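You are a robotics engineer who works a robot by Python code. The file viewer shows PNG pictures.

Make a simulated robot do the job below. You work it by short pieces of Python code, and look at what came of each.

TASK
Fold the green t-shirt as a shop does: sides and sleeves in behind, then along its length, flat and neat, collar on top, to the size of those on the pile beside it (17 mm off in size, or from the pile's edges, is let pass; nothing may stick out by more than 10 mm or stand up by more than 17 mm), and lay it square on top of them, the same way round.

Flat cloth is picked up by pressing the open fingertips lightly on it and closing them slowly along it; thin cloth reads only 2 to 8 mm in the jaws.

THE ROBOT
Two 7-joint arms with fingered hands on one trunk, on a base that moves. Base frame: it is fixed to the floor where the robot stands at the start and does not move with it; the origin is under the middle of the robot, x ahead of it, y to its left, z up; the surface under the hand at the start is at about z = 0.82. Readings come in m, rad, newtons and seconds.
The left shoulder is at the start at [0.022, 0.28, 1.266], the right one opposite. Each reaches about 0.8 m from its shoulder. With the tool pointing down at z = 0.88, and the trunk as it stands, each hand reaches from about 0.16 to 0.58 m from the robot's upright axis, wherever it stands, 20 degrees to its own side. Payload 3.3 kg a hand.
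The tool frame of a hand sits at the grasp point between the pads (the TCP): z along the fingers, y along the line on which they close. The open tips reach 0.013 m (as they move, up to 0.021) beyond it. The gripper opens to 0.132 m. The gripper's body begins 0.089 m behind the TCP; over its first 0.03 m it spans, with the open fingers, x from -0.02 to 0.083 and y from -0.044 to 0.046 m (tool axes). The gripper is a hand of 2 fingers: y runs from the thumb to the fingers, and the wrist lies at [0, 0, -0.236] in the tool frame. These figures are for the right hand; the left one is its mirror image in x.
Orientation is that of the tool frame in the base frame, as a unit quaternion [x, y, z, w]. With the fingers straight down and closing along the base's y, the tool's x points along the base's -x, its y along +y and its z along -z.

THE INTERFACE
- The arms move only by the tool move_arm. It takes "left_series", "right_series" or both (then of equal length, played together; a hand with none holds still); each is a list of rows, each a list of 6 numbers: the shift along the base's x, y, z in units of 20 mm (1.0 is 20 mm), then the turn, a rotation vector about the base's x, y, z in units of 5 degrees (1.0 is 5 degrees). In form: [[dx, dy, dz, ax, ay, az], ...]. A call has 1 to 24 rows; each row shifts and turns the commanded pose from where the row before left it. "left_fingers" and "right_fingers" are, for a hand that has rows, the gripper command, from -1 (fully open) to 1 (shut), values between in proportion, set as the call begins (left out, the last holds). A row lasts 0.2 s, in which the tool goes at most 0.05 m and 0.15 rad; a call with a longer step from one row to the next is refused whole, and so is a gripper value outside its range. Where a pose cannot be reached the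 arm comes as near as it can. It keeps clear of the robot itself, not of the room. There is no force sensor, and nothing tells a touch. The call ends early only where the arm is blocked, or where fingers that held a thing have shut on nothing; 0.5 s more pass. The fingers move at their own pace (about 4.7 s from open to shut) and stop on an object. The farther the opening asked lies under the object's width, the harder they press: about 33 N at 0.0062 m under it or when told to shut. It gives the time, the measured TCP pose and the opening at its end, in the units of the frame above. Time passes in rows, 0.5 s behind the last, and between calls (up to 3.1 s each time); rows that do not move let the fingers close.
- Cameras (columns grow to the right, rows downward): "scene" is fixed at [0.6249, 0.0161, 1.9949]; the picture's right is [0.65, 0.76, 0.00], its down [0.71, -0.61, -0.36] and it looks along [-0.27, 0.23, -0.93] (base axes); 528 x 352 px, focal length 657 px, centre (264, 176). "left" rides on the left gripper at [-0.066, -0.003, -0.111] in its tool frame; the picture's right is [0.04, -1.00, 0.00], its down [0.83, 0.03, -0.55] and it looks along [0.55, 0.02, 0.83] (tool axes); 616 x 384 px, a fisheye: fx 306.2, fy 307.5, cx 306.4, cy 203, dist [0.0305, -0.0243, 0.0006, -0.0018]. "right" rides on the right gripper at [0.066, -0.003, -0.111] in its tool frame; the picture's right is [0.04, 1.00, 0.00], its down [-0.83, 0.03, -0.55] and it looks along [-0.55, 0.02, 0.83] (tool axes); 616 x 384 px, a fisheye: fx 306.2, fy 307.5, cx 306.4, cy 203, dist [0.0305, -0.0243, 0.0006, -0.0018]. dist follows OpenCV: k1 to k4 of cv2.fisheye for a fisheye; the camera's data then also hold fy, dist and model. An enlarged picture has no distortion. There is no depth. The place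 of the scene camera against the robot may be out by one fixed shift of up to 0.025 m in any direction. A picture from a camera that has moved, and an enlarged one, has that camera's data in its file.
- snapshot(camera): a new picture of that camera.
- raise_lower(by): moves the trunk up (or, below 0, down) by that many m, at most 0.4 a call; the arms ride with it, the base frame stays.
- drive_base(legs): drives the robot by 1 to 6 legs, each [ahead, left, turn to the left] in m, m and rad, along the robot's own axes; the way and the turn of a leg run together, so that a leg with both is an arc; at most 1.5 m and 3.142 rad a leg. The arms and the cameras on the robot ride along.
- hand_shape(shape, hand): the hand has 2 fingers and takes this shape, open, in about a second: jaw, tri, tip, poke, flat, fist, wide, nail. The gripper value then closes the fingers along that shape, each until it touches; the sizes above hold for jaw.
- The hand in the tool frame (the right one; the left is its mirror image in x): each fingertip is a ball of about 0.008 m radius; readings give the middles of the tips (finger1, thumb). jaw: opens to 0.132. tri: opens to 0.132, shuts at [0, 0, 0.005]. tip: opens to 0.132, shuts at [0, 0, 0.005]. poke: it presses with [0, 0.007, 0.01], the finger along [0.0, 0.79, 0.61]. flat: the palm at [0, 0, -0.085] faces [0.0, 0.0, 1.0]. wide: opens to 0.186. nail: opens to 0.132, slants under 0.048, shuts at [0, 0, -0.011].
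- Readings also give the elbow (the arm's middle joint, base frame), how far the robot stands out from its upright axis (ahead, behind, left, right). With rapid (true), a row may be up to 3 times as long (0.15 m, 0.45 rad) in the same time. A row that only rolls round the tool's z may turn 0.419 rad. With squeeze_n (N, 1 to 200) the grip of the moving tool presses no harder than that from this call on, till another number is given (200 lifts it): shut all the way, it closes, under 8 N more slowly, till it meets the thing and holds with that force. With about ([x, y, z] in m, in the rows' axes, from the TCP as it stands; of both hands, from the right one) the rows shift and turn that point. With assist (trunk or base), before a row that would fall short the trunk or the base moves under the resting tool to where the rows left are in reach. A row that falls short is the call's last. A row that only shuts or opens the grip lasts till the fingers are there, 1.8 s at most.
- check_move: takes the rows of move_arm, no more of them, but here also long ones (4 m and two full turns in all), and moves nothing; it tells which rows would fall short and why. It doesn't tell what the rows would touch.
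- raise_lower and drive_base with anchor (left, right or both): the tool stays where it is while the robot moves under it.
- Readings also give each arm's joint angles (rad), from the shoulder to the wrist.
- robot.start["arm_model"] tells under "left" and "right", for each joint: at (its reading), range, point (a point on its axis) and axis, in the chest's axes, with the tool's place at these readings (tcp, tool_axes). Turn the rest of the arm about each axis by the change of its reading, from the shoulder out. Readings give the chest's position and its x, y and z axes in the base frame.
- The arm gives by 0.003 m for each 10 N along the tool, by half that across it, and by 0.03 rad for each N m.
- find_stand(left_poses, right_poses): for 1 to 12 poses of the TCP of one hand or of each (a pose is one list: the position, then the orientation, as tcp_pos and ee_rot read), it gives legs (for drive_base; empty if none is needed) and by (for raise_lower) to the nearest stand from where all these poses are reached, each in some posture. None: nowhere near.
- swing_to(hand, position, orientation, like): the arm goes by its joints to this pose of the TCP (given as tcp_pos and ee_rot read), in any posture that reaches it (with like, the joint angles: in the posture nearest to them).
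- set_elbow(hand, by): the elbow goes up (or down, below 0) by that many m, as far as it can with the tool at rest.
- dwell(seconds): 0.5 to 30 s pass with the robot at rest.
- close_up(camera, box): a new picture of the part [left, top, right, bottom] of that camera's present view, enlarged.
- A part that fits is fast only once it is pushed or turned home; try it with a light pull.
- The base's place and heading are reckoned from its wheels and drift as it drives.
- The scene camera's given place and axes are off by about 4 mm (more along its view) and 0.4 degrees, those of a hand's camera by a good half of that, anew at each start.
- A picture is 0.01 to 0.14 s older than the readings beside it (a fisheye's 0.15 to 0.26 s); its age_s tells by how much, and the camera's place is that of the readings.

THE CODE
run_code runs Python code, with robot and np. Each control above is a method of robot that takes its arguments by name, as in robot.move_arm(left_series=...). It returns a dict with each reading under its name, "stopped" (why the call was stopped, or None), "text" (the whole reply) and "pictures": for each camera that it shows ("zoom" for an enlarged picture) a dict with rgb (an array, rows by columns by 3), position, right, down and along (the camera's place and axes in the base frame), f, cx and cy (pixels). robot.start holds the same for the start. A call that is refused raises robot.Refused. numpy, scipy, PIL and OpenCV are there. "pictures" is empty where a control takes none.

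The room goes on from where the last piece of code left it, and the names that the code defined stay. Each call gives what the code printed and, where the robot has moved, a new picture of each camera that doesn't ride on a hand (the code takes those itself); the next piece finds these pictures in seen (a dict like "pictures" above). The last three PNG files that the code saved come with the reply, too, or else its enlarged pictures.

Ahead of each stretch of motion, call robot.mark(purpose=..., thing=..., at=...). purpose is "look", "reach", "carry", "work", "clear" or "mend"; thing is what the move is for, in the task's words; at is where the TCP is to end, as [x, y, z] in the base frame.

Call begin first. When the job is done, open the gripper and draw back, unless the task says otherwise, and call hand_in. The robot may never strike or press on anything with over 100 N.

Request:
begin()

```text
The code runs in /workdir/runs/start0.
clock: 0.0
left_tcp_pos: [0.3507, 0.3875, 1.1379]
left_ee_rot: [0.0, 1.0, 0.001, -0.001]
left_finger_gap: 0.132
left_shape: jaw
left_fingertips: [[-0.0001, 0.0743, 0.0046], [-0.0009, -0.0745, 0.0049]]
left_joint angles: [-0.452, 2.416, 0.606, 1.878, -1.271, 0.677, -2.276]
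left_elbow: [0.145, 0.461, 1.46]
right_tcp_pos: [0.3467, 0.0224, 1.0841]
right_ee_rot: [-0.001, 1.0, 0.0, 0.001]
right_finger_gap: 0.132
right_shape: jaw
right_fingertips: [[-0.0003, 0.0744, 0.0048], [-0.0004, -0.0738, 0.005]]
right_joint angles: [2.119, -0.271, -1.78, 1.314, -1.354, 0.586, 1.593]
right_elbow: [0.26, -0.176, 1.401]
trunk travel left (down, up): [-0.547, 0.214]
robot x, y, heading: [-0.0004, -0.0004, 0.004]
stands out: [0.44, 0.28, 0.54, 0.34]
chest position: [0.0065, 0.0026, 1.265]
chest axes: [[0.9999, 0.0, -0.0143], [0.0, 1.0, -0.002], [0.0143, 0.002, 0.9999]]
at 0 s; pictures: scene
```

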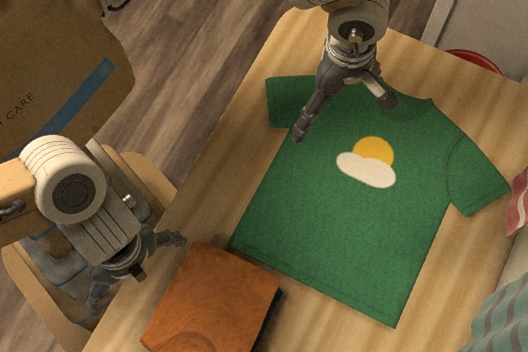

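```python
import numpy as np, cv2
from PIL import Image
print(robot.start.keys())
for k,v in robot.start.items():
    if k not in('pictures','text'): print(k,v)
p=robot.start['pictures']['scene']
print({k:v for k,v in p.items() if k!='rgb'})
Image.fromarray(p['rgb']).resize((1584,1056),Image.LANCZOS).save('scene0.png')
L=robot.snapshot(camera='left'); R=robot.snapshot(camera='right')
print(L['text']); print(L['pictures'].keys())
for n,r in(('left',L),('right',R)):
    q=r['pictures'][n]
    print({k:v for k,v in q.items() if k!='rgb'})
    Image.fromarray(q['rgb']).resize((1232,768),Image.LANCZOS).save(n+'0.png')
```

```text
dict_keys(['stopped', 'text', 'clock', 'left_tcp_pos', 'left_ee_rot', 'left_finger_gap', 'left_shape', 'left_fingertips', 'left_joint angles', 'left_elbow', 'right_tcp_pos', 'right_ee_rot', 'right_finger_gap', 'right_shape', 'right_fingertips', 'right_joint angles', 'right_elbow', 'trunk travel left (down, up)', 'robot x, y, heading', 'stands out', 'chest position', 'chest axes', 'pictures', 'arm_model'])
stopped None
clock 0.0
left_tcp_pos [0.3507, 0.3875, 1.1379]
left_ee_rot [0.0, 1.0, 0.001, -0.001]
left_finger_gap 0.132
left_shape jaw
left_fingertips [[-0.0001, 0.0743, 0.0046], [-0.0009, -0.0745, 0.0049]]
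left_joint angles [-0.452, 2.416, 0.606, 1.878, -1.271, 0.677, -2.276]
left_elbow [0.145, 0.461, 1.46]
right_tcp_pos [0.3467, 0.0224, 1.0841]
right_ee_rot [-0.001, 1.0, 0.0, 0.001]
right_finger_gap 0.132
right_shape jaw
right_fingertips [[-0.0003, 0.0744, 0.0048], [-0.0004, -0.0738, 0.005]]
right_joint angles [2.119, -0.271, -1.78, 1.314, -1.354, 0.586, 1.593]
right_elbow [0.26, -0.176, 1.401]
trunk travel left (down, up) [-0.547, 0.214]
robot x, y, heading [-0.0004, -0.0004, 0.004]
stands out [0.44, 0.28, 0.54, 0.34]
chest position [0.0065, 0.0026, 1.265]
chest axes [[0.9999, 0.0, -0.0143], [0.0, 1.0, -0.002], [0.0143, 0.002, 0.9999]]
arm_model {'left': {'at': [-0.45134, 2.41623, 0.60476, 1.87832, -1.27077, 0.67719, -2.27573], 'range': [[-1.15192, 2.96706], [-0.40143, 2.56563], [-2.56563, 2.56563], [0.03491, 2.51327], [-1.46608, 1.46608], [-2.00713, 2.00713], [-3.00197, 3.00197]], 'point': [[0.0158, 0.2116, 0.0014], [0.0158, 0.2776, 0.0015], [0.0441, 0.3355, 0.0605], [0.1358, 0.4584, 0.1978], [0.3036, 0.3526, 0.1721], [0.3383, 0.3817, 0.1177], [0.3392, 0.3819, 0.0627]], 'axis': [[0.0, -1.0, -0.002], [0.9013, 0.0009, -0.4331], [-0.3241, -0.662, -0.6758], [0.2761, 0.617, -0.7369], [-0.5827, -0.5022, -0.6389], [-0.6486, 0.7611, -0.0068], [-0.0165, -0.0051, 0.9999]], 'slides': [False, False, False, False, False, False, False], 'tcp': [0.3422, 0.3829, -0.1186], 'tool_axes': [[-0.9999, -0.0008, -0.0165], [-0.0009, 1.0, 0.0051], [0.0165, 0.0051, -0.9999]]}, 'right': {'at': [2.11953, -0.27, -1.78093, 1.31406, -1.35368, 0.58643, 1.59366], 'range': [[-1.15192, 2.96706], [-0.40143, 2.56563], [-2.56563, 2.56563], [0.03491, 2.51327], [-1.46608, 1.46608], [-2.00713, 2.00713], [-3.00197, 3.00197]], 'point': [[0.0158, -0.2168, 0.0005], [0.0158, -0.2828, 0.0003], [0.0875, -0.2596, 0.0446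], [0.2515, -0.1787, 0.1389], [0.2945, 0.0158, 0.1205], [0.3347, 0.017, 0.0623], [0.3357, 0.0172, 0.0073]], 'axis': [[0.0, -1.0, -0.002], [0.5245, 0.0018, -0.8514], [0.8205, 0.2658, 0.506], [-0.5603, 0.1993, 0.8039], [0.8223, 0.0176, 0.5688], [-0.0239, 0.9997, 0.0036], [0.0186, 0.004, -0.9998]], 'slides': [False, False, False, False, False, False, False], 'tcp': [0.3391, 0.0179, -0.174], 'tool_axes': [[-0.9998, -0.0009, -0.0186], [-0.0009, 1.0, 0.004], [0.0186, 0.004, -0.9998]]}}
{'position': array([0.6249, 0.0161, 1.9949]), 'right': array([0.6511, 0.759 , 0.    ]), 'down': array([ 0.7081, -0.6075, -0.3599]), 'along': array([-0.2731,  0.2343, -0.933 ]), 'f': 656.8, 'cx': 264.0, 'cy': 176.0, 'age_s': 0.044}
taken
dict_keys(['left'])
{'position': array([0.4161, 0.3848, 1.2494]), 'right': array([-4.030e-02, -9.992e-01, -8.000e-04]), 'down': array([-0.8325,  0.0331,  0.553 ]), 'along': array([-0.5525,  0.0229, -0.8332]), 'f': 306.2, 'cx': 306.4, 'cy': 203.0, 'fy': 307.5, 'dist': array([ 0.0305, -0.0243,  0.0006, -0.0018]), 'model': 'fisheye', 'age_s': 0.188}
{'position': array([0.2795, 0.0197, 1.1943]), 'right': array([-4.150e-02,  9.991e-01, -3.000e-04]), 'down': array([0.8315, 0.0347, 0.5543]), 'along': array([ 0.554 ,  0.0227, -0.8323]), 'f': 306.2, 'cx': 306.4, 'cy': 203.0, 'fy': 307.5, 'dist': array([ 0.0305, -0.0243,  0.0006, -0.0018]), 'model': 'fisheye', 'age_s': 0.202}
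at 0 s; pictures: scene0.png, left0.png, right0.png
```

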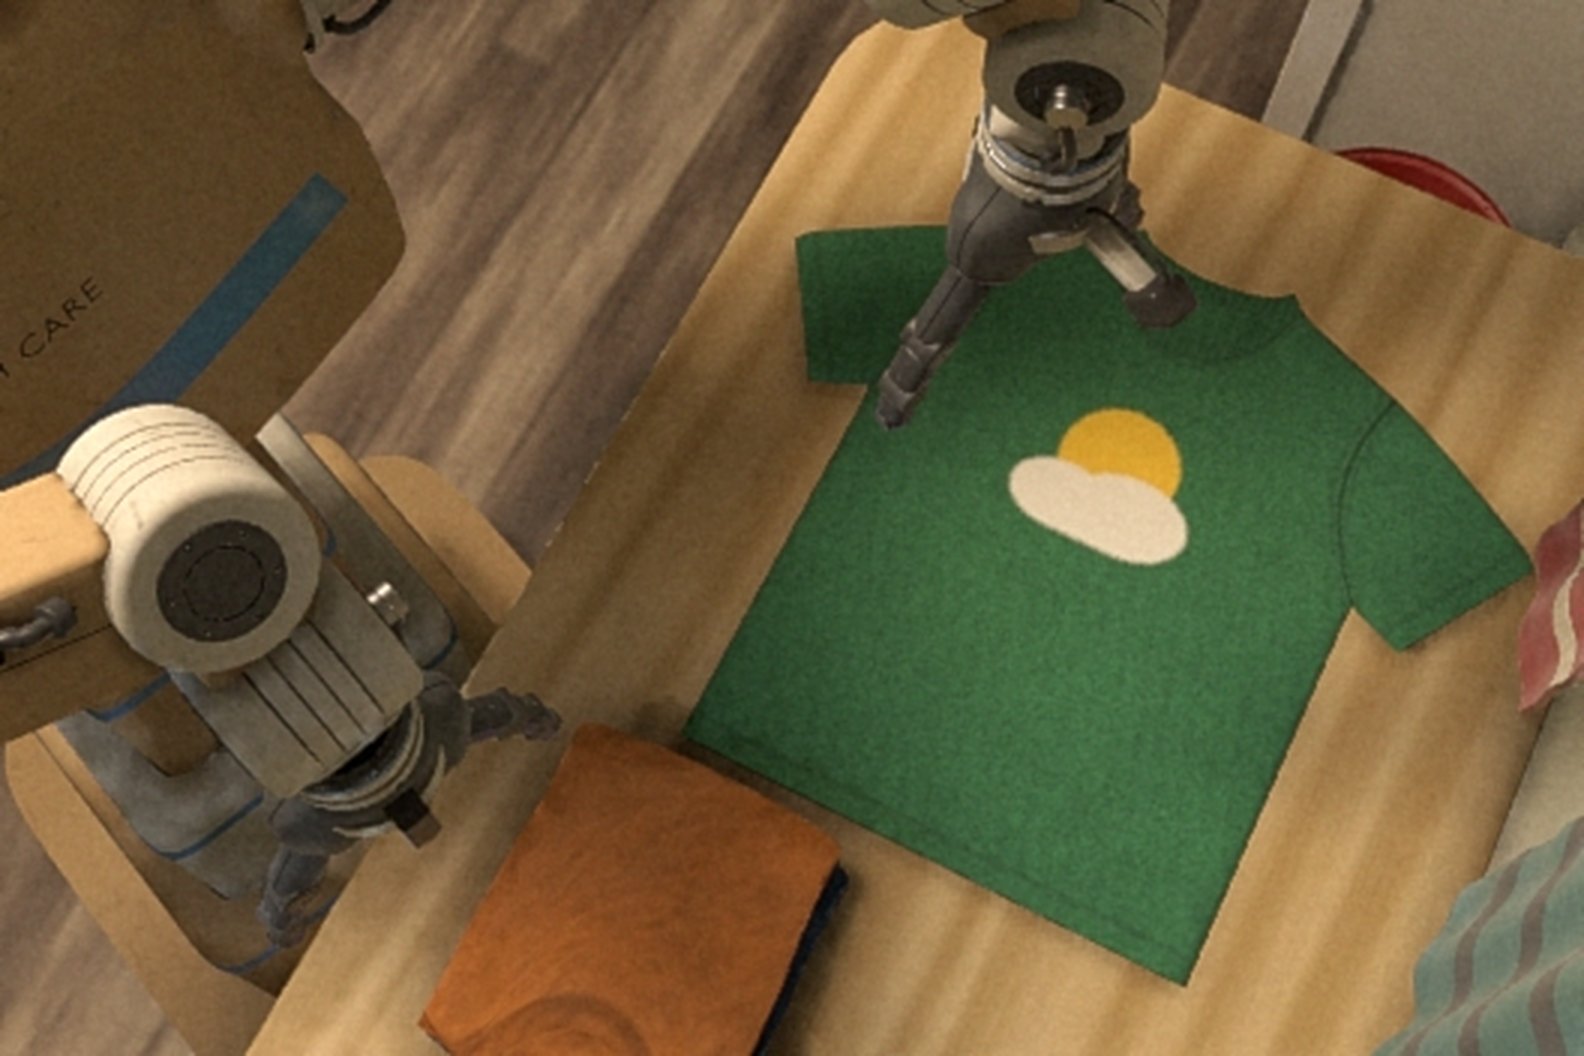

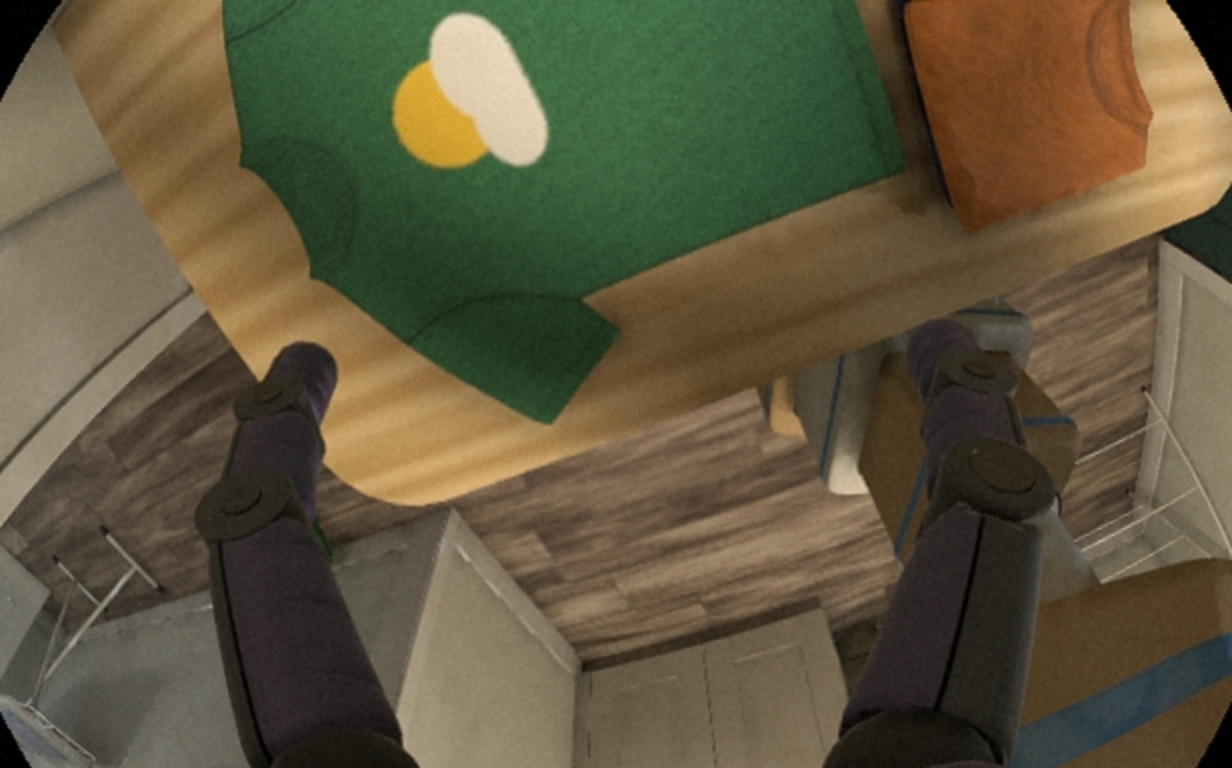

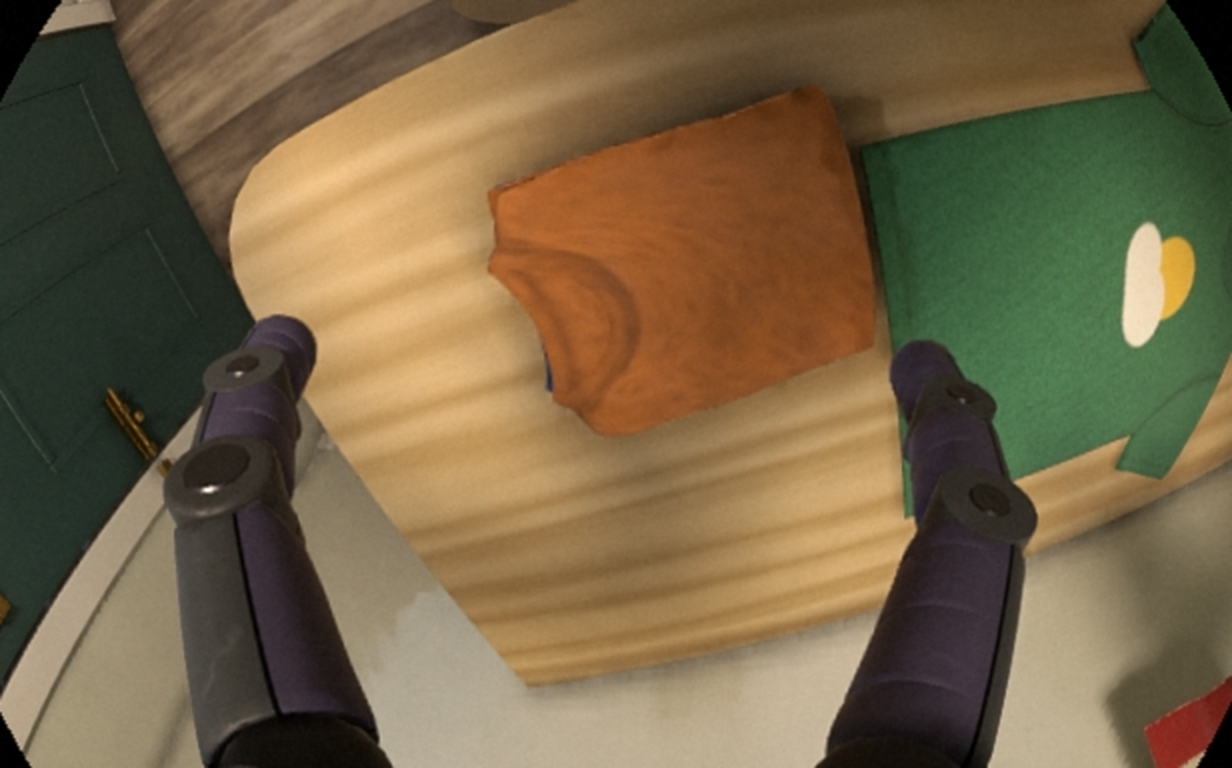

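```python
def project(p,P):
    P=np.asarray(P,float); d=P-np.asarray(p['position'])
    X=d@np.asarray(p['right']); Y=d@np.asarray(p['down']); Z=d@np.asarray(p['along'])
    if p.get('model')=='fisheye':
        r=np.hypot(X,Y); th=np.arctan2(r,Z); k=p['dist']
        td=th*(1+k[0]*th**2+k[1]*th**4+k[2]*th**6+k[3]*th**8)
        s=td/np.maximum(r,1e-9)
        u=p['cx']+p['f']*X*s; v=p['cy']+p['fy']*Y*s
        u=np.where(th<1.35,u,-1e4)
    else:
        u=p['cx']+p['f']*X/Z; v=p['cy']+p.get('fy',p['f'])*Y/Z
    return np.stack([u,v],-1)
def ray(p,u,v):
    x=(u-p['cx'])/p['f']; y=(v-p['cy'])/p.get('fy',p['f'])
    if p.get('model')=='fisheye':
        td=np.hypot(x,y); th=td; k=p['dist']
        for _ in range(20): th=td/(1+k[0]*th**2+k[1]*th**4+k[2]*th**6+k[3]*th**8)
        s=np.tan(th)/max(td,1e-9); x*=s;y*=s
    d=x*np.asarray(p['right'])+y*np.asarray(p['down'])+np.asarray(p['along'])
    return d/np.linalg.norm(d)
def hit(p,u,v,z=0.82):
    d=ray(p,u,v); o=np.asarray(p['position']); return o+d*(z-o[2])/d[2]
def ortho(p,z=0.82,xr=(0.05,0.95),yr=(-0.35,0.85),res=0.001,grid=0.05,name=None):
    # up=+x, left=+y
    xs=np.arange(xr[1],xr[0],-res); ys=np.arange(yr[1],yr[0],-res)
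    X,Y=np.meshgrid(xs,ys,indexing='ij')
    uv=project(p,np.stack([X,Y,np.full_like(X,z)],-1)).astype(np.float32)
    im=cv2.remap(np.ascontiguousarray(p['rgb']),uv[...,0]-0.5,uv[...,1]-0.5,cv2.INTER_CUBIC)
    out=im.copy()
    if grid:
        ov=out.copy()
        for x in np.arange(np.ceil(xr[0]/grid)*grid,xr[1],grid):
            r=int(round((xr[1]-x)/res)); cv2.line(ov,(0,r),(im.shape[1],r),(255,255,255),1); cv2.putText(out,'%.2f'%x,(2,r-2),0,0.4,(255,255,0),1);cv2.putText(ov,'%.2f'%x,(2,r-2),0,0.4,(255,255,0),1)
        for y in np.arange(np.ceil(yr[0]/grid)*grid,yr[1],grid):
            c=int(round((yr[1]-y)/res)); cv2.line(ov,(c,0),(c,im.shape[0]),(255,255,255),1); cv2.putText(out,'%.2f'%y,(c+2,12),0,0.4,(255,255,0),1);cv2.putText(ov,'%.2f'%y,(c+2,12),0,0.4,(255,255,0),1)
        out=cv2.addWeighted(out,0.75,ov,0.25,0)
    if name: Image.fromarray(out).save(name)
    return im
S0=robot.start['pictures']['scene']; L0=L['pictures']['left']; R0=R['pictures']['right']
ortho(S0,name='oS.png'); ortho(L0,name='oL.png'); ortho(R0,name='oR.png');
```

```text
at 0 s; pictures: oS.png, oL.png, oR.png
```

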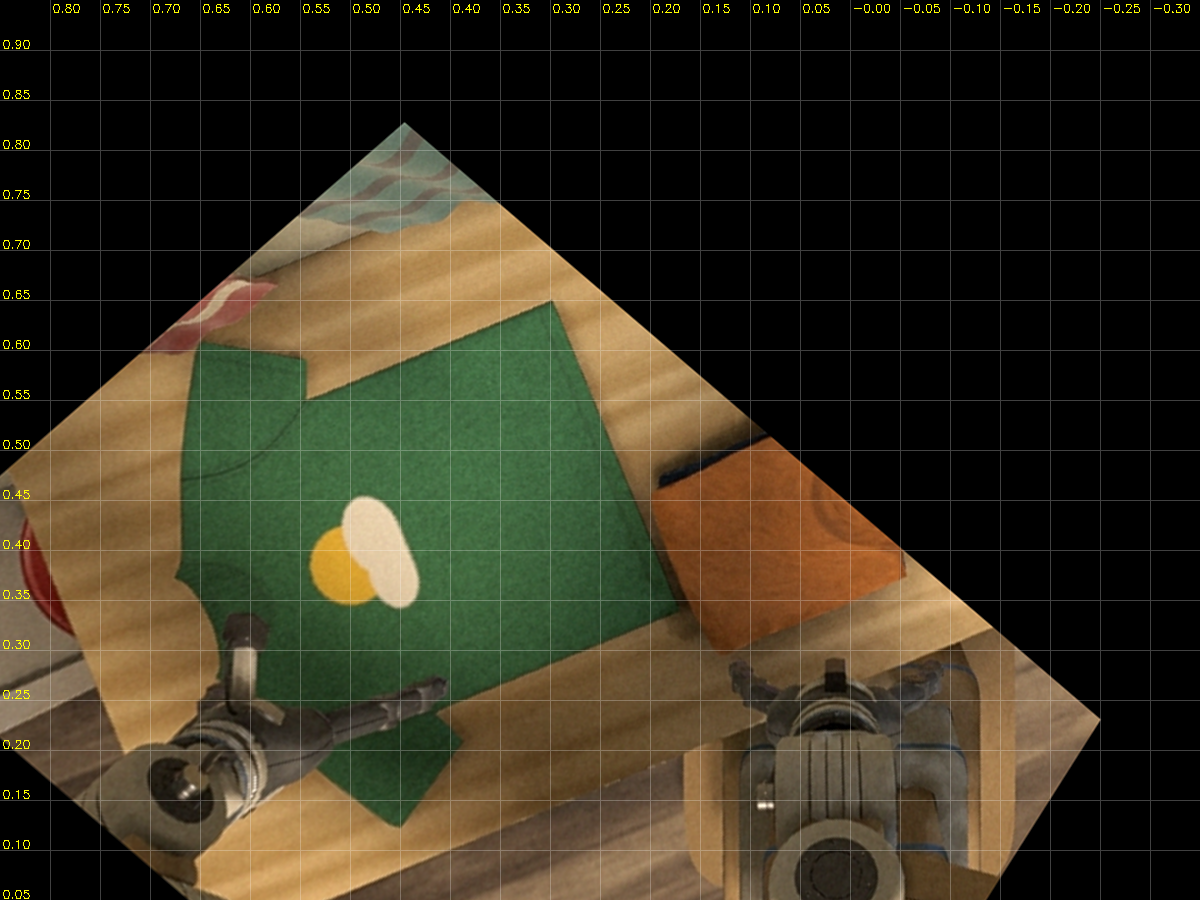

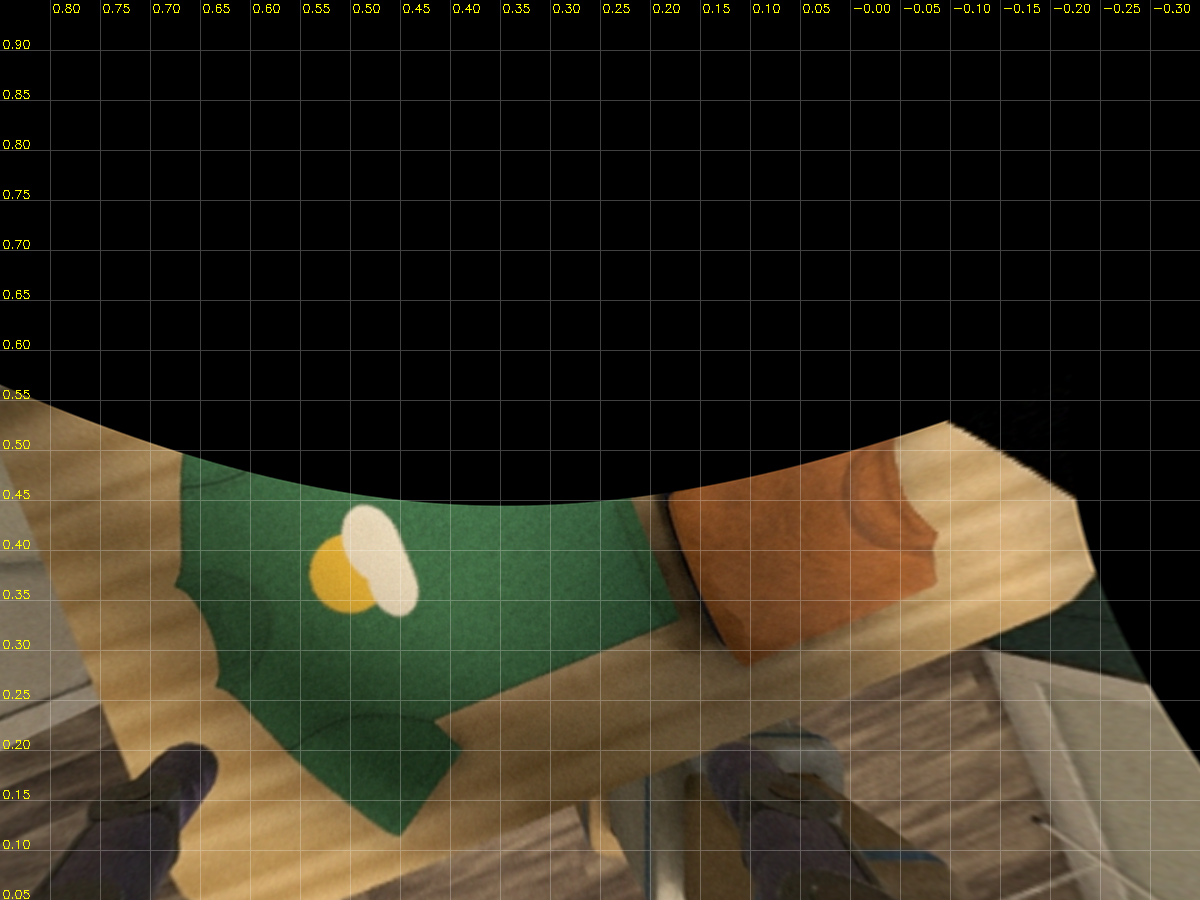

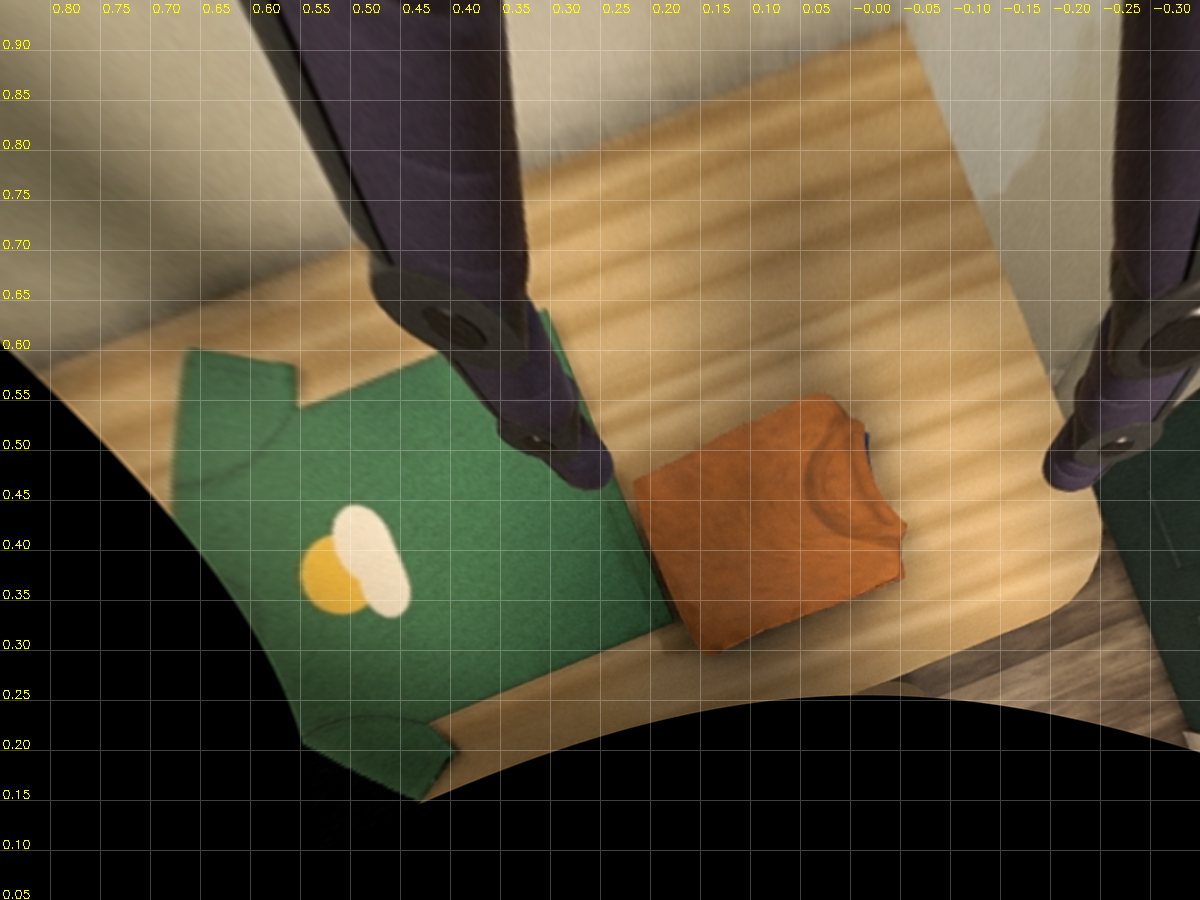

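```python
def cu(cam,box,name=None):
    r=robot.close_up(camera=cam,box=box); q=r['pictures']['zoom']
    if name: Image.fromarray(q['rgb']).save(name)
    return q
Zs=cu('scene',[120,222,315,352],'a.png'); print({k:v for k,v in Zs.items() if k!='rgb'},Zs['rgb'].shape)
Zr=cu('right',[220,20,470,240],'b.png'); print({k:v for k,v in Zr.items() if k!='rgb'},Zr['rgb'].shape)
Zl=cu('left',[420,0,616,140],'c.png'); print({k:v for k,v in Zl.items() if k!='rgb'},Zl['rgb'].shape)
```

```text
{'position': array([0.6249, 0.0161, 1.9949]), 'right': array([0.6511, 0.759 , 0.    ]), 'down': array([ 0.7081, -0.6075, -0.3599]), 'along': array([-0.2731,  0.2343, -0.933 ]), 'f': 1778.5, 'cx': 389.9, 'cy': -124.6, 'age_s': 0.044} (352, 528, 3)
{'position': array([0.2795, 0.0197, 1.1943]), 'right': array([-4.150e-02,  9.991e-01, -3.000e-04]), 'down': array([0.8315, 0.0347, 0.5543]), 'along': array([ 0.554 ,  0.0227, -0.8323]), 'f': 613.0, 'cx': 200.6, 'cy': 498.3, 'age_s': 0.202} (616, 616, 3)
{'position': array([0.4161, 0.3848, 1.2494]), 'right': array([-4.030e-02, -9.992e-01, -8.000e-04]), 'down': array([-0.8325,  0.0331,  0.553 ]), 'along': array([-0.5525,  0.0229, -0.8332]), 'f': 319.6, 'cx': -69.6, 'cy': 685.2, 'age_s': 0.188} (616, 616, 3)
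at 0 s; pictures: a.png, b.png, c.png
```

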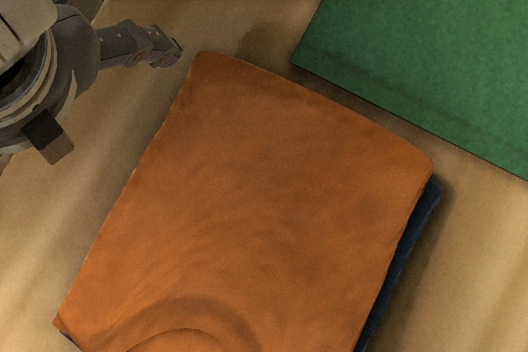

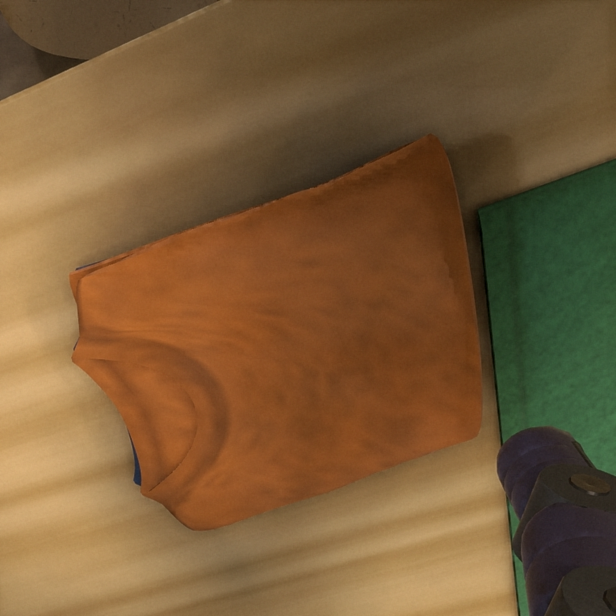

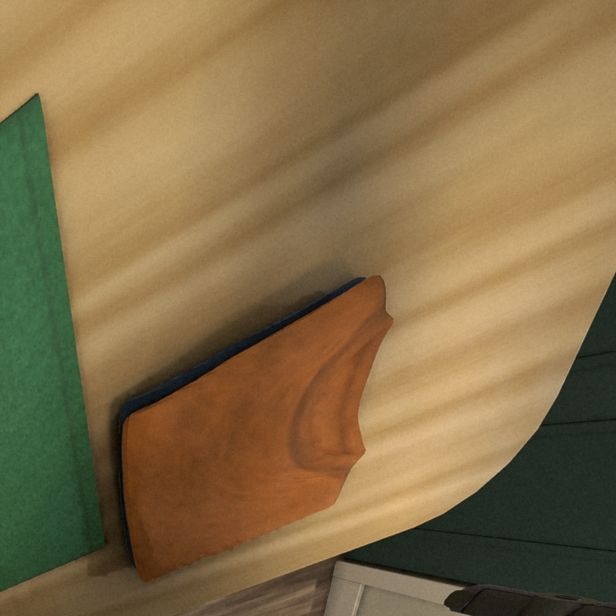

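```python
def tri(obs):
    A=np.zeros((3,3));b=np.zeros(3)
    for p,u,v in obs:
        d=ray(p,u,v);M=np.eye(3)-np.outer(d,d);A+=M;b+=M@np.asarray(p['position'])
    P=np.linalg.solve(A,b)
    res=[np.linalg.norm(np.cross(P-np.asarray(p['position']),ray(p,u,v))) for p,u,v in obs]
    return P.round(4),np.round(res,4)
print('hem near',tri([(Zl,104.5,547),(Zr,479,210)]), hit(Zs,290,62,0.822))
print('hem far',tri([(Zl,39,93),(R0,905/2,518/2)]), hit(S0,1187/3,986/3,0.822))
print('near armpit',tri([(L0,584/2,299/2),(R0,1152/2,90/2)]), hit(S0,868/3,384/3,0.822))
print('near sleeve low',tri([(L0,621/2,329/2),(R0,1134/2,43/2)]), hit(S0,808/3,381/3,0.822))
print('pile collar near',tri([(Zl,366,451),(Zr,72,358)]))
print('pile collar far',tri([(Zl,393,320),(Zr,142,493)]))
print('pile shoulder near',tri([(Zl,336,503),(Zr,70,275)]), tri([(Zl,336,503),(Zr,70,275),(Zs,52,322)]))
print('pile fold near',tri([(Zl,146,582),(Zr,432,135)]))
print('pile fold far',tri([(Zl,124,418),(Zr,479,436)]))
```

```text
hem near (array([0.3297, 0.174 , 0.8261]), array([0.0018, 0.0018])) [0.3405084  0.17066549 0.822     ]
hem far (array([0.6369, 0.2994, 0.826 ]), array([0.0016, 0.0016])) [0.65029821 0.29903784 0.822     ]
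near armpit (array([0.2303, 0.4147, 0.8269]), array([0.0021, 0.0021])) [0.23716349 0.41449152 0.822     ]
near sleeve low (array([0.2019, 0.388 , 0.8246]), array([0.003, 0.003])) [0.20987066 0.38601393 0.822     ]
pile collar near (array([ 0.415 , -0.051 ,  0.8514]), array([0.0023, 0.0023]))
pile collar far (array([ 0.5072, -0.0109,  0.8509]), array([0.0016, 0.0016]))
pile shoulder near (array([ 0.3686, -0.0487,  0.8531]), array([0.0035, 0.0035])) (array([ 0.3725, -0.053 ,  0.8455]), array([0.0045, 0.0065, 0.0064]))
pile fold near (array([0.2942, 0.1291, 0.8576]), array([0.0016, 0.0016]))
pile fold far (array([0.4518, 0.1997, 0.8557]), array([0.0006, 0.0006]))
at 0 s; pictures: none, as the robot has not moved
```

```python
TH=np.radians(22.3)
EA=np.array([np.cos(TH),np.sin(TH),0]); EB=np.array([-np.sin(TH),np.cos(TH),0]); EZ=np.array([0,0,1.])
def W(a,b,z): return a*EA+b*EB+z*EZ
def T(P): P=np.asarray(P); return np.array([P@EA,P@EB,P[2]])
def orthoT(p,z=0.825,ar=(0.15,0.9),br=(-0.4,0.7),res=0.001,grid=0.05,name=None,shift=(0,0,0)):
    As=np.arange(ar[1],ar[0],-res); Bs=np.arange(br[1],br[0],-res)
    A,B=np.meshgrid(As,Bs,indexing='ij')
    P=A[...,None]*EA+B[...,None]*EB+z*EZ+np.asarray(shift)
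    uv=project(p,P).astype(np.float32)
    im=cv2.remap(np.ascontiguousarray(p['rgb']),uv[...,0]-0.5,uv[...,1]-0.5,cv2.INTER_CUBIC)
    out=im.copy()
    if grid:
        ov=out.copy()
        for x in np.arange(np.ceil(ar[0]/grid)*grid,ar[1],grid):
            r=int(round((ar[1]-x)/res)); cv2.line(ov,(0,r),(im.shape[1],r),(255,255,255),1)
            for o in(out,ov): cv2.putText(o,'%.2f'%x,(2,r-2),0,0.4,(255,255,0),1)
        for y in np.arange(np.ceil(br[0]/grid)*grid,br[1],grid):
            c=int(round((br[1]-y)/res)); cv2.line(ov,(c,0),(c,im.shape[0]),(255,255,255),1)
            for o in(out,ov): cv2.putText(o,'%.2f'%y,(c+2,12),0,0.4,(255,255,0),1)
        out=cv2.addWeighted(out,0.78,ov,0.22,0)
    if name: Image.fromarray(out).save(name)
    return out
orthoT(S0,name='oS.png'); orthoT(L0,name='oL.png'); orthoT(Zr,z=0.853,ar=(0.25,0.56),br=(-0.27,0.1),res=0.0004,grid=0.02,name='oR.png');
```

```text
at 0 s; pictures: oS.png, oL.png, oR.png
```

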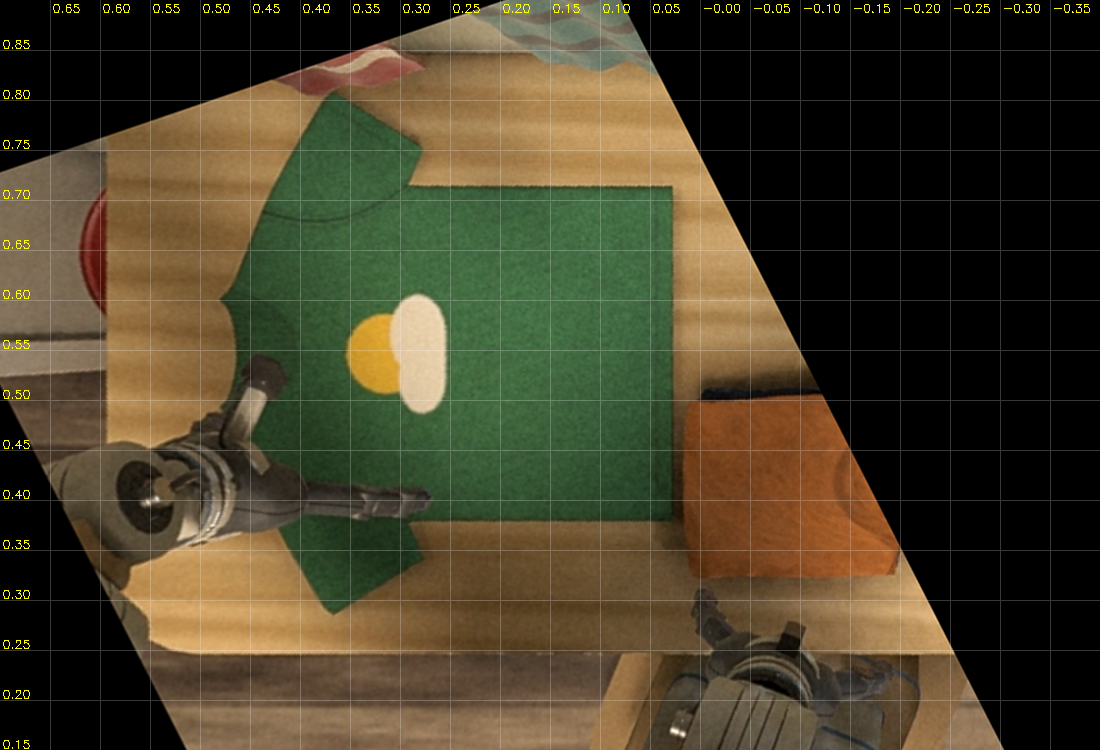

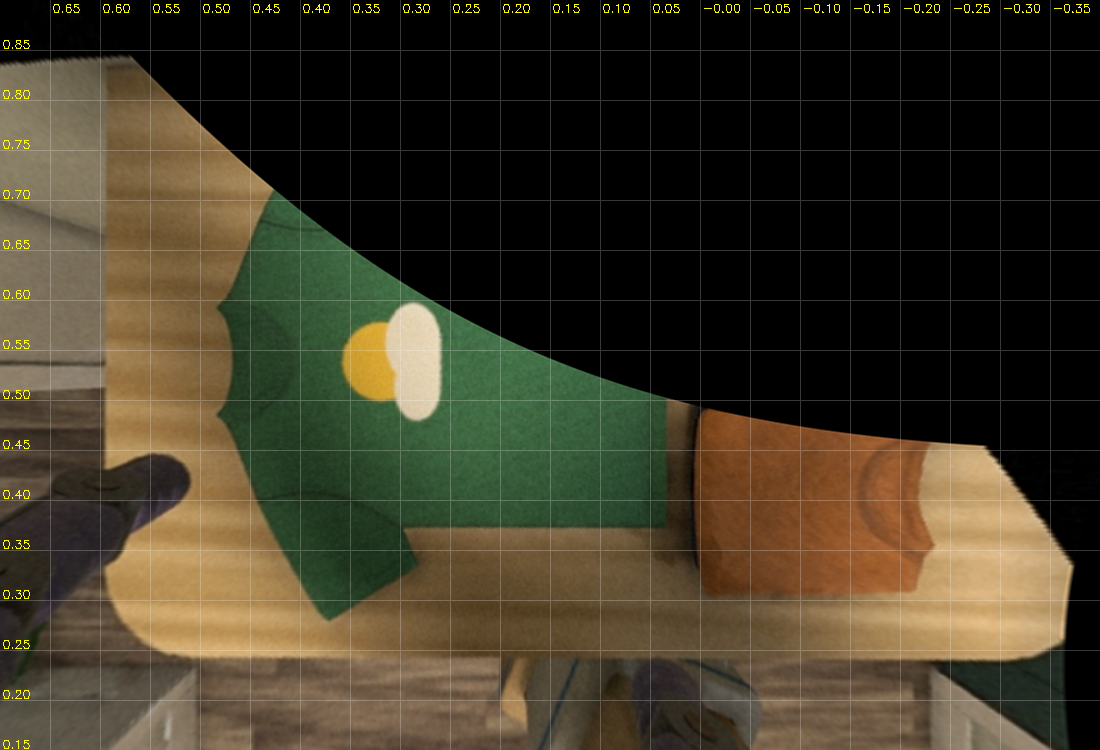

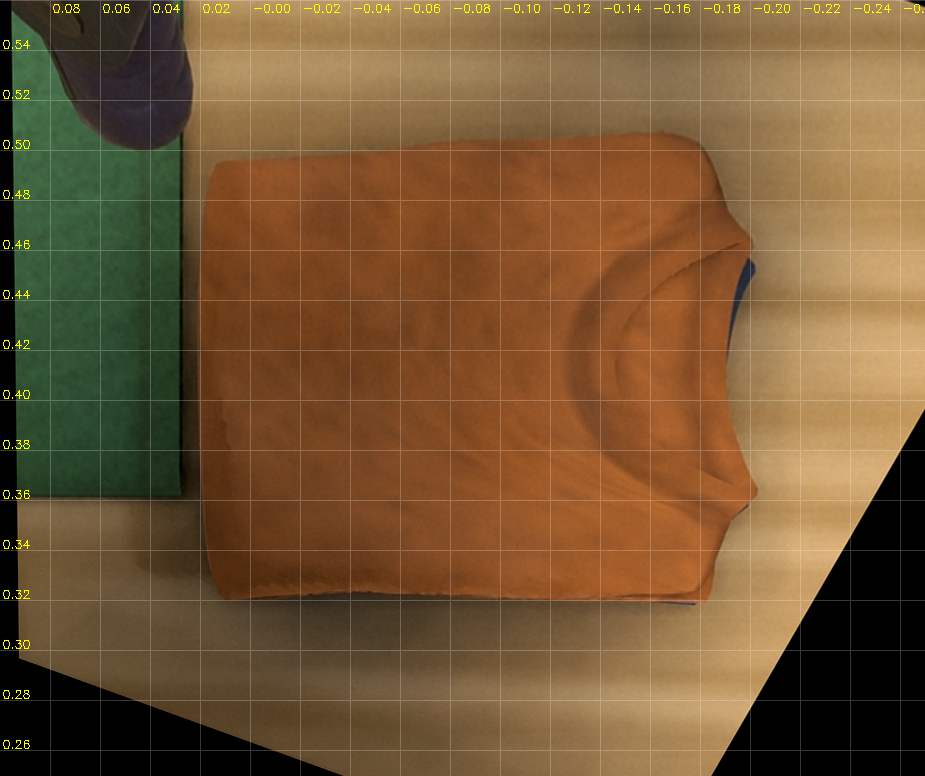

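```python
Z1=cu('left',[100,50,200,150],'a.png')
Z2=cu('scene',[365,70,455,130],'b.png')
Z3=cu('right',[235,110,335,210],'c.png')
```

```text
at 0 s; pictures: a.png, b.png, c.png
```

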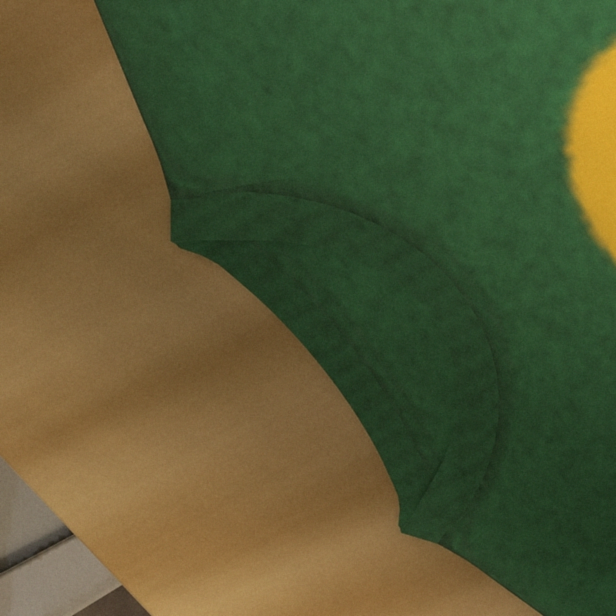

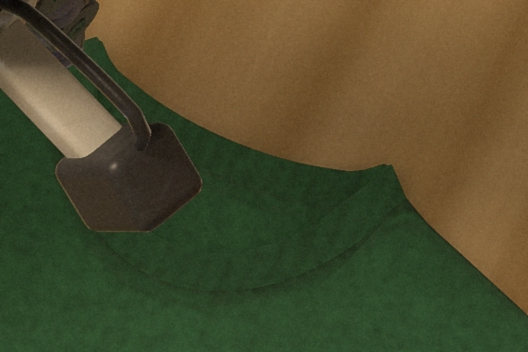

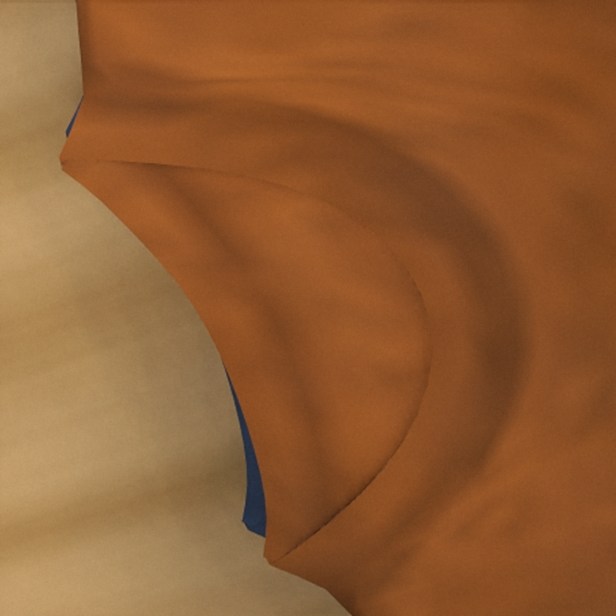

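```python
Z1=cu('left',[330,110,600,380],'a.png')
Z2=cu('scene',[0,60,240,352],'b.png')
Z3=cu('right',[330,180,616,384],'c.png')
from scipy.spatial.transform import Rotation as Rot
def ori(yaw_deg,tilt_deg=0,tilt_axis=None):
    # tool y along table-frame direction yaw (0=+b, positive ccw from above); z down; then tilt about an axis
    R0_=Rot.from_quat([0,1,0,0])
    Rr=Rot.from_rotvec(EZ*(TH+np.radians(yaw_deg)))*R0_
    if tilt_deg: Rr=Rot.from_rotvec((EB if tilt_axis is None else tilt_axis)*np.radians(tilt_deg))*Rr
    return Rr
def pose(a,b,z,Rr): return list(W(a,b,z))+list(Rr.as_quat())
for yl,yr in((0,0),(90,90),(-90,-90),(90,-90),(-90,90)):
    try:
        r=robot.find_stand(left_poses=[pose(0.629,0.44,0.83,ori(yl))],right_poses=[pose(0.629,0.05,0.83,ori(yr))])
        print(yl,yr,r['text'])
    except Exception as e: print(e)
```

```text
0 0 legs: [[0.075, 0.225, 0.0], [0.0, 0.0, 0.524]]
by: -0.2
90 90 legs: [[0.075, 0.225, 0.0], [0.0, 0.0, 0.524]]
by: -0.2
-90 -90 legs: [[0.075, 0.225, 0.0], [0.0, 0.0, 0.524]]
by: -0.2
90 -90 legs: [[0.075, 0.225, 0.0], [0.0, 0.0, 0.524]]
by: -0.2
-90 90 legs: [[0.075, 0.225, 0.0], [0.0, 0.0, 0.524]]
by: -0.2
at 0 s; pictures: scene, a.png, b.png, c.png
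```

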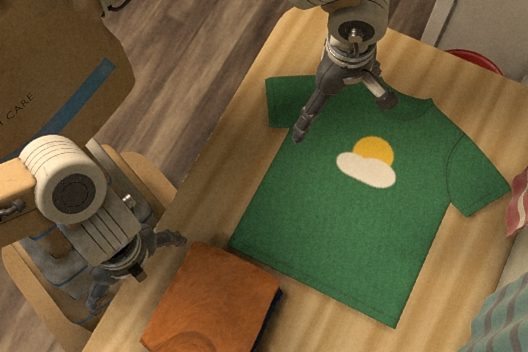

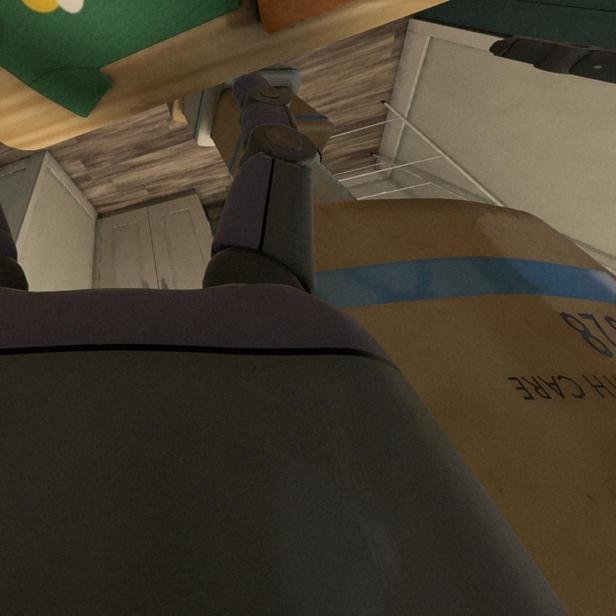

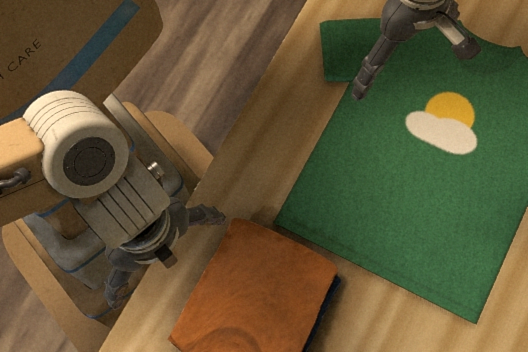

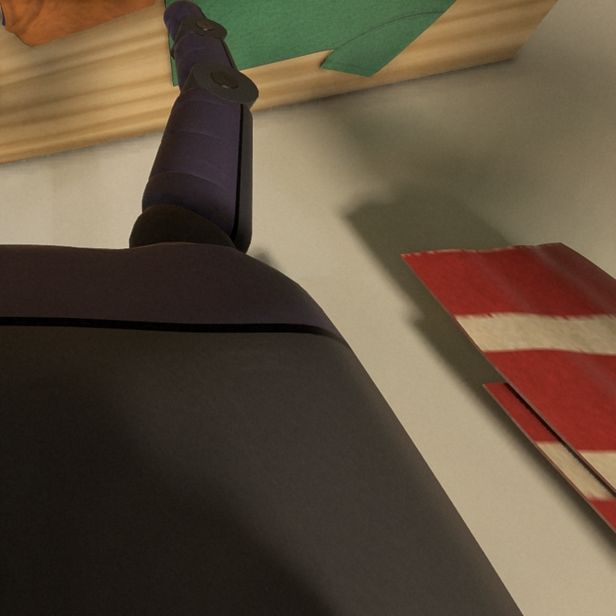

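```python
ortho(S0,z=0.25,xr=(-0.5,0.5),yr=(-0.5,0.7),res=0.0015,grid=0.1,name='a.png')
ortho(L0,z=0.25,xr=(-0.5,0.5),yr=(-0.5,0.7),res=0.0015,grid=0.1,name='b.png')
Z3b=cu('right',[450,200,616,384],'c.png')
# towel corner: intersect with wall plane a=0.80..0.84
for u,v in((402,255),(561,243),(484,384)):
    d=ray(Z3,u,v);o=np.array(Z3['position'])
    for aw in(0.78,0.82): print(u,v,T(o+d*(aw-o@EA)/(d@EA)).round(3))
for u,v in((1520/3,712/3),(1535/3,550/3),(1415/3,950/3),(1480/3,880/3)):
    d=ray(S0,u,v);o=np.array(S0['position'])
    print([T(hit(S0,u,v,z)).round(3) for z in(1.1,1.2,1.3)])
```

```text
402 255 [0.78  0.183 1.075]
402 255 [0.82  0.204 1.065]
561 243 [0.78  0.319 1.079]
561 243 [0.82  0.351 1.07 ]
484 384 [0.78  0.158 1.166]
484 384 [0.82  0.177 1.164]
[array([0.774, 0.158, 1.1  ]), array([0.753, 0.116, 1.2  ]), array([0.732, 0.073, 1.3  ])]
[array([0.753, 0.239, 1.1  ]), array([0.734, 0.187, 1.2  ]), array([0.715, 0.136, 1.3  ])]
[array([0.769, 0.032, 1.1  ]), array([0.749, 0.003, 1.2  ]), array([ 0.728, -0.025,  1.3  ])]
[array([0.784, 0.075, 1.1  ]), array([0.762, 0.042, 1.2  ]), array([0.74 , 0.008, 1.3  ])]
at 0 s; pictures: a.png, b.png, c.png
```

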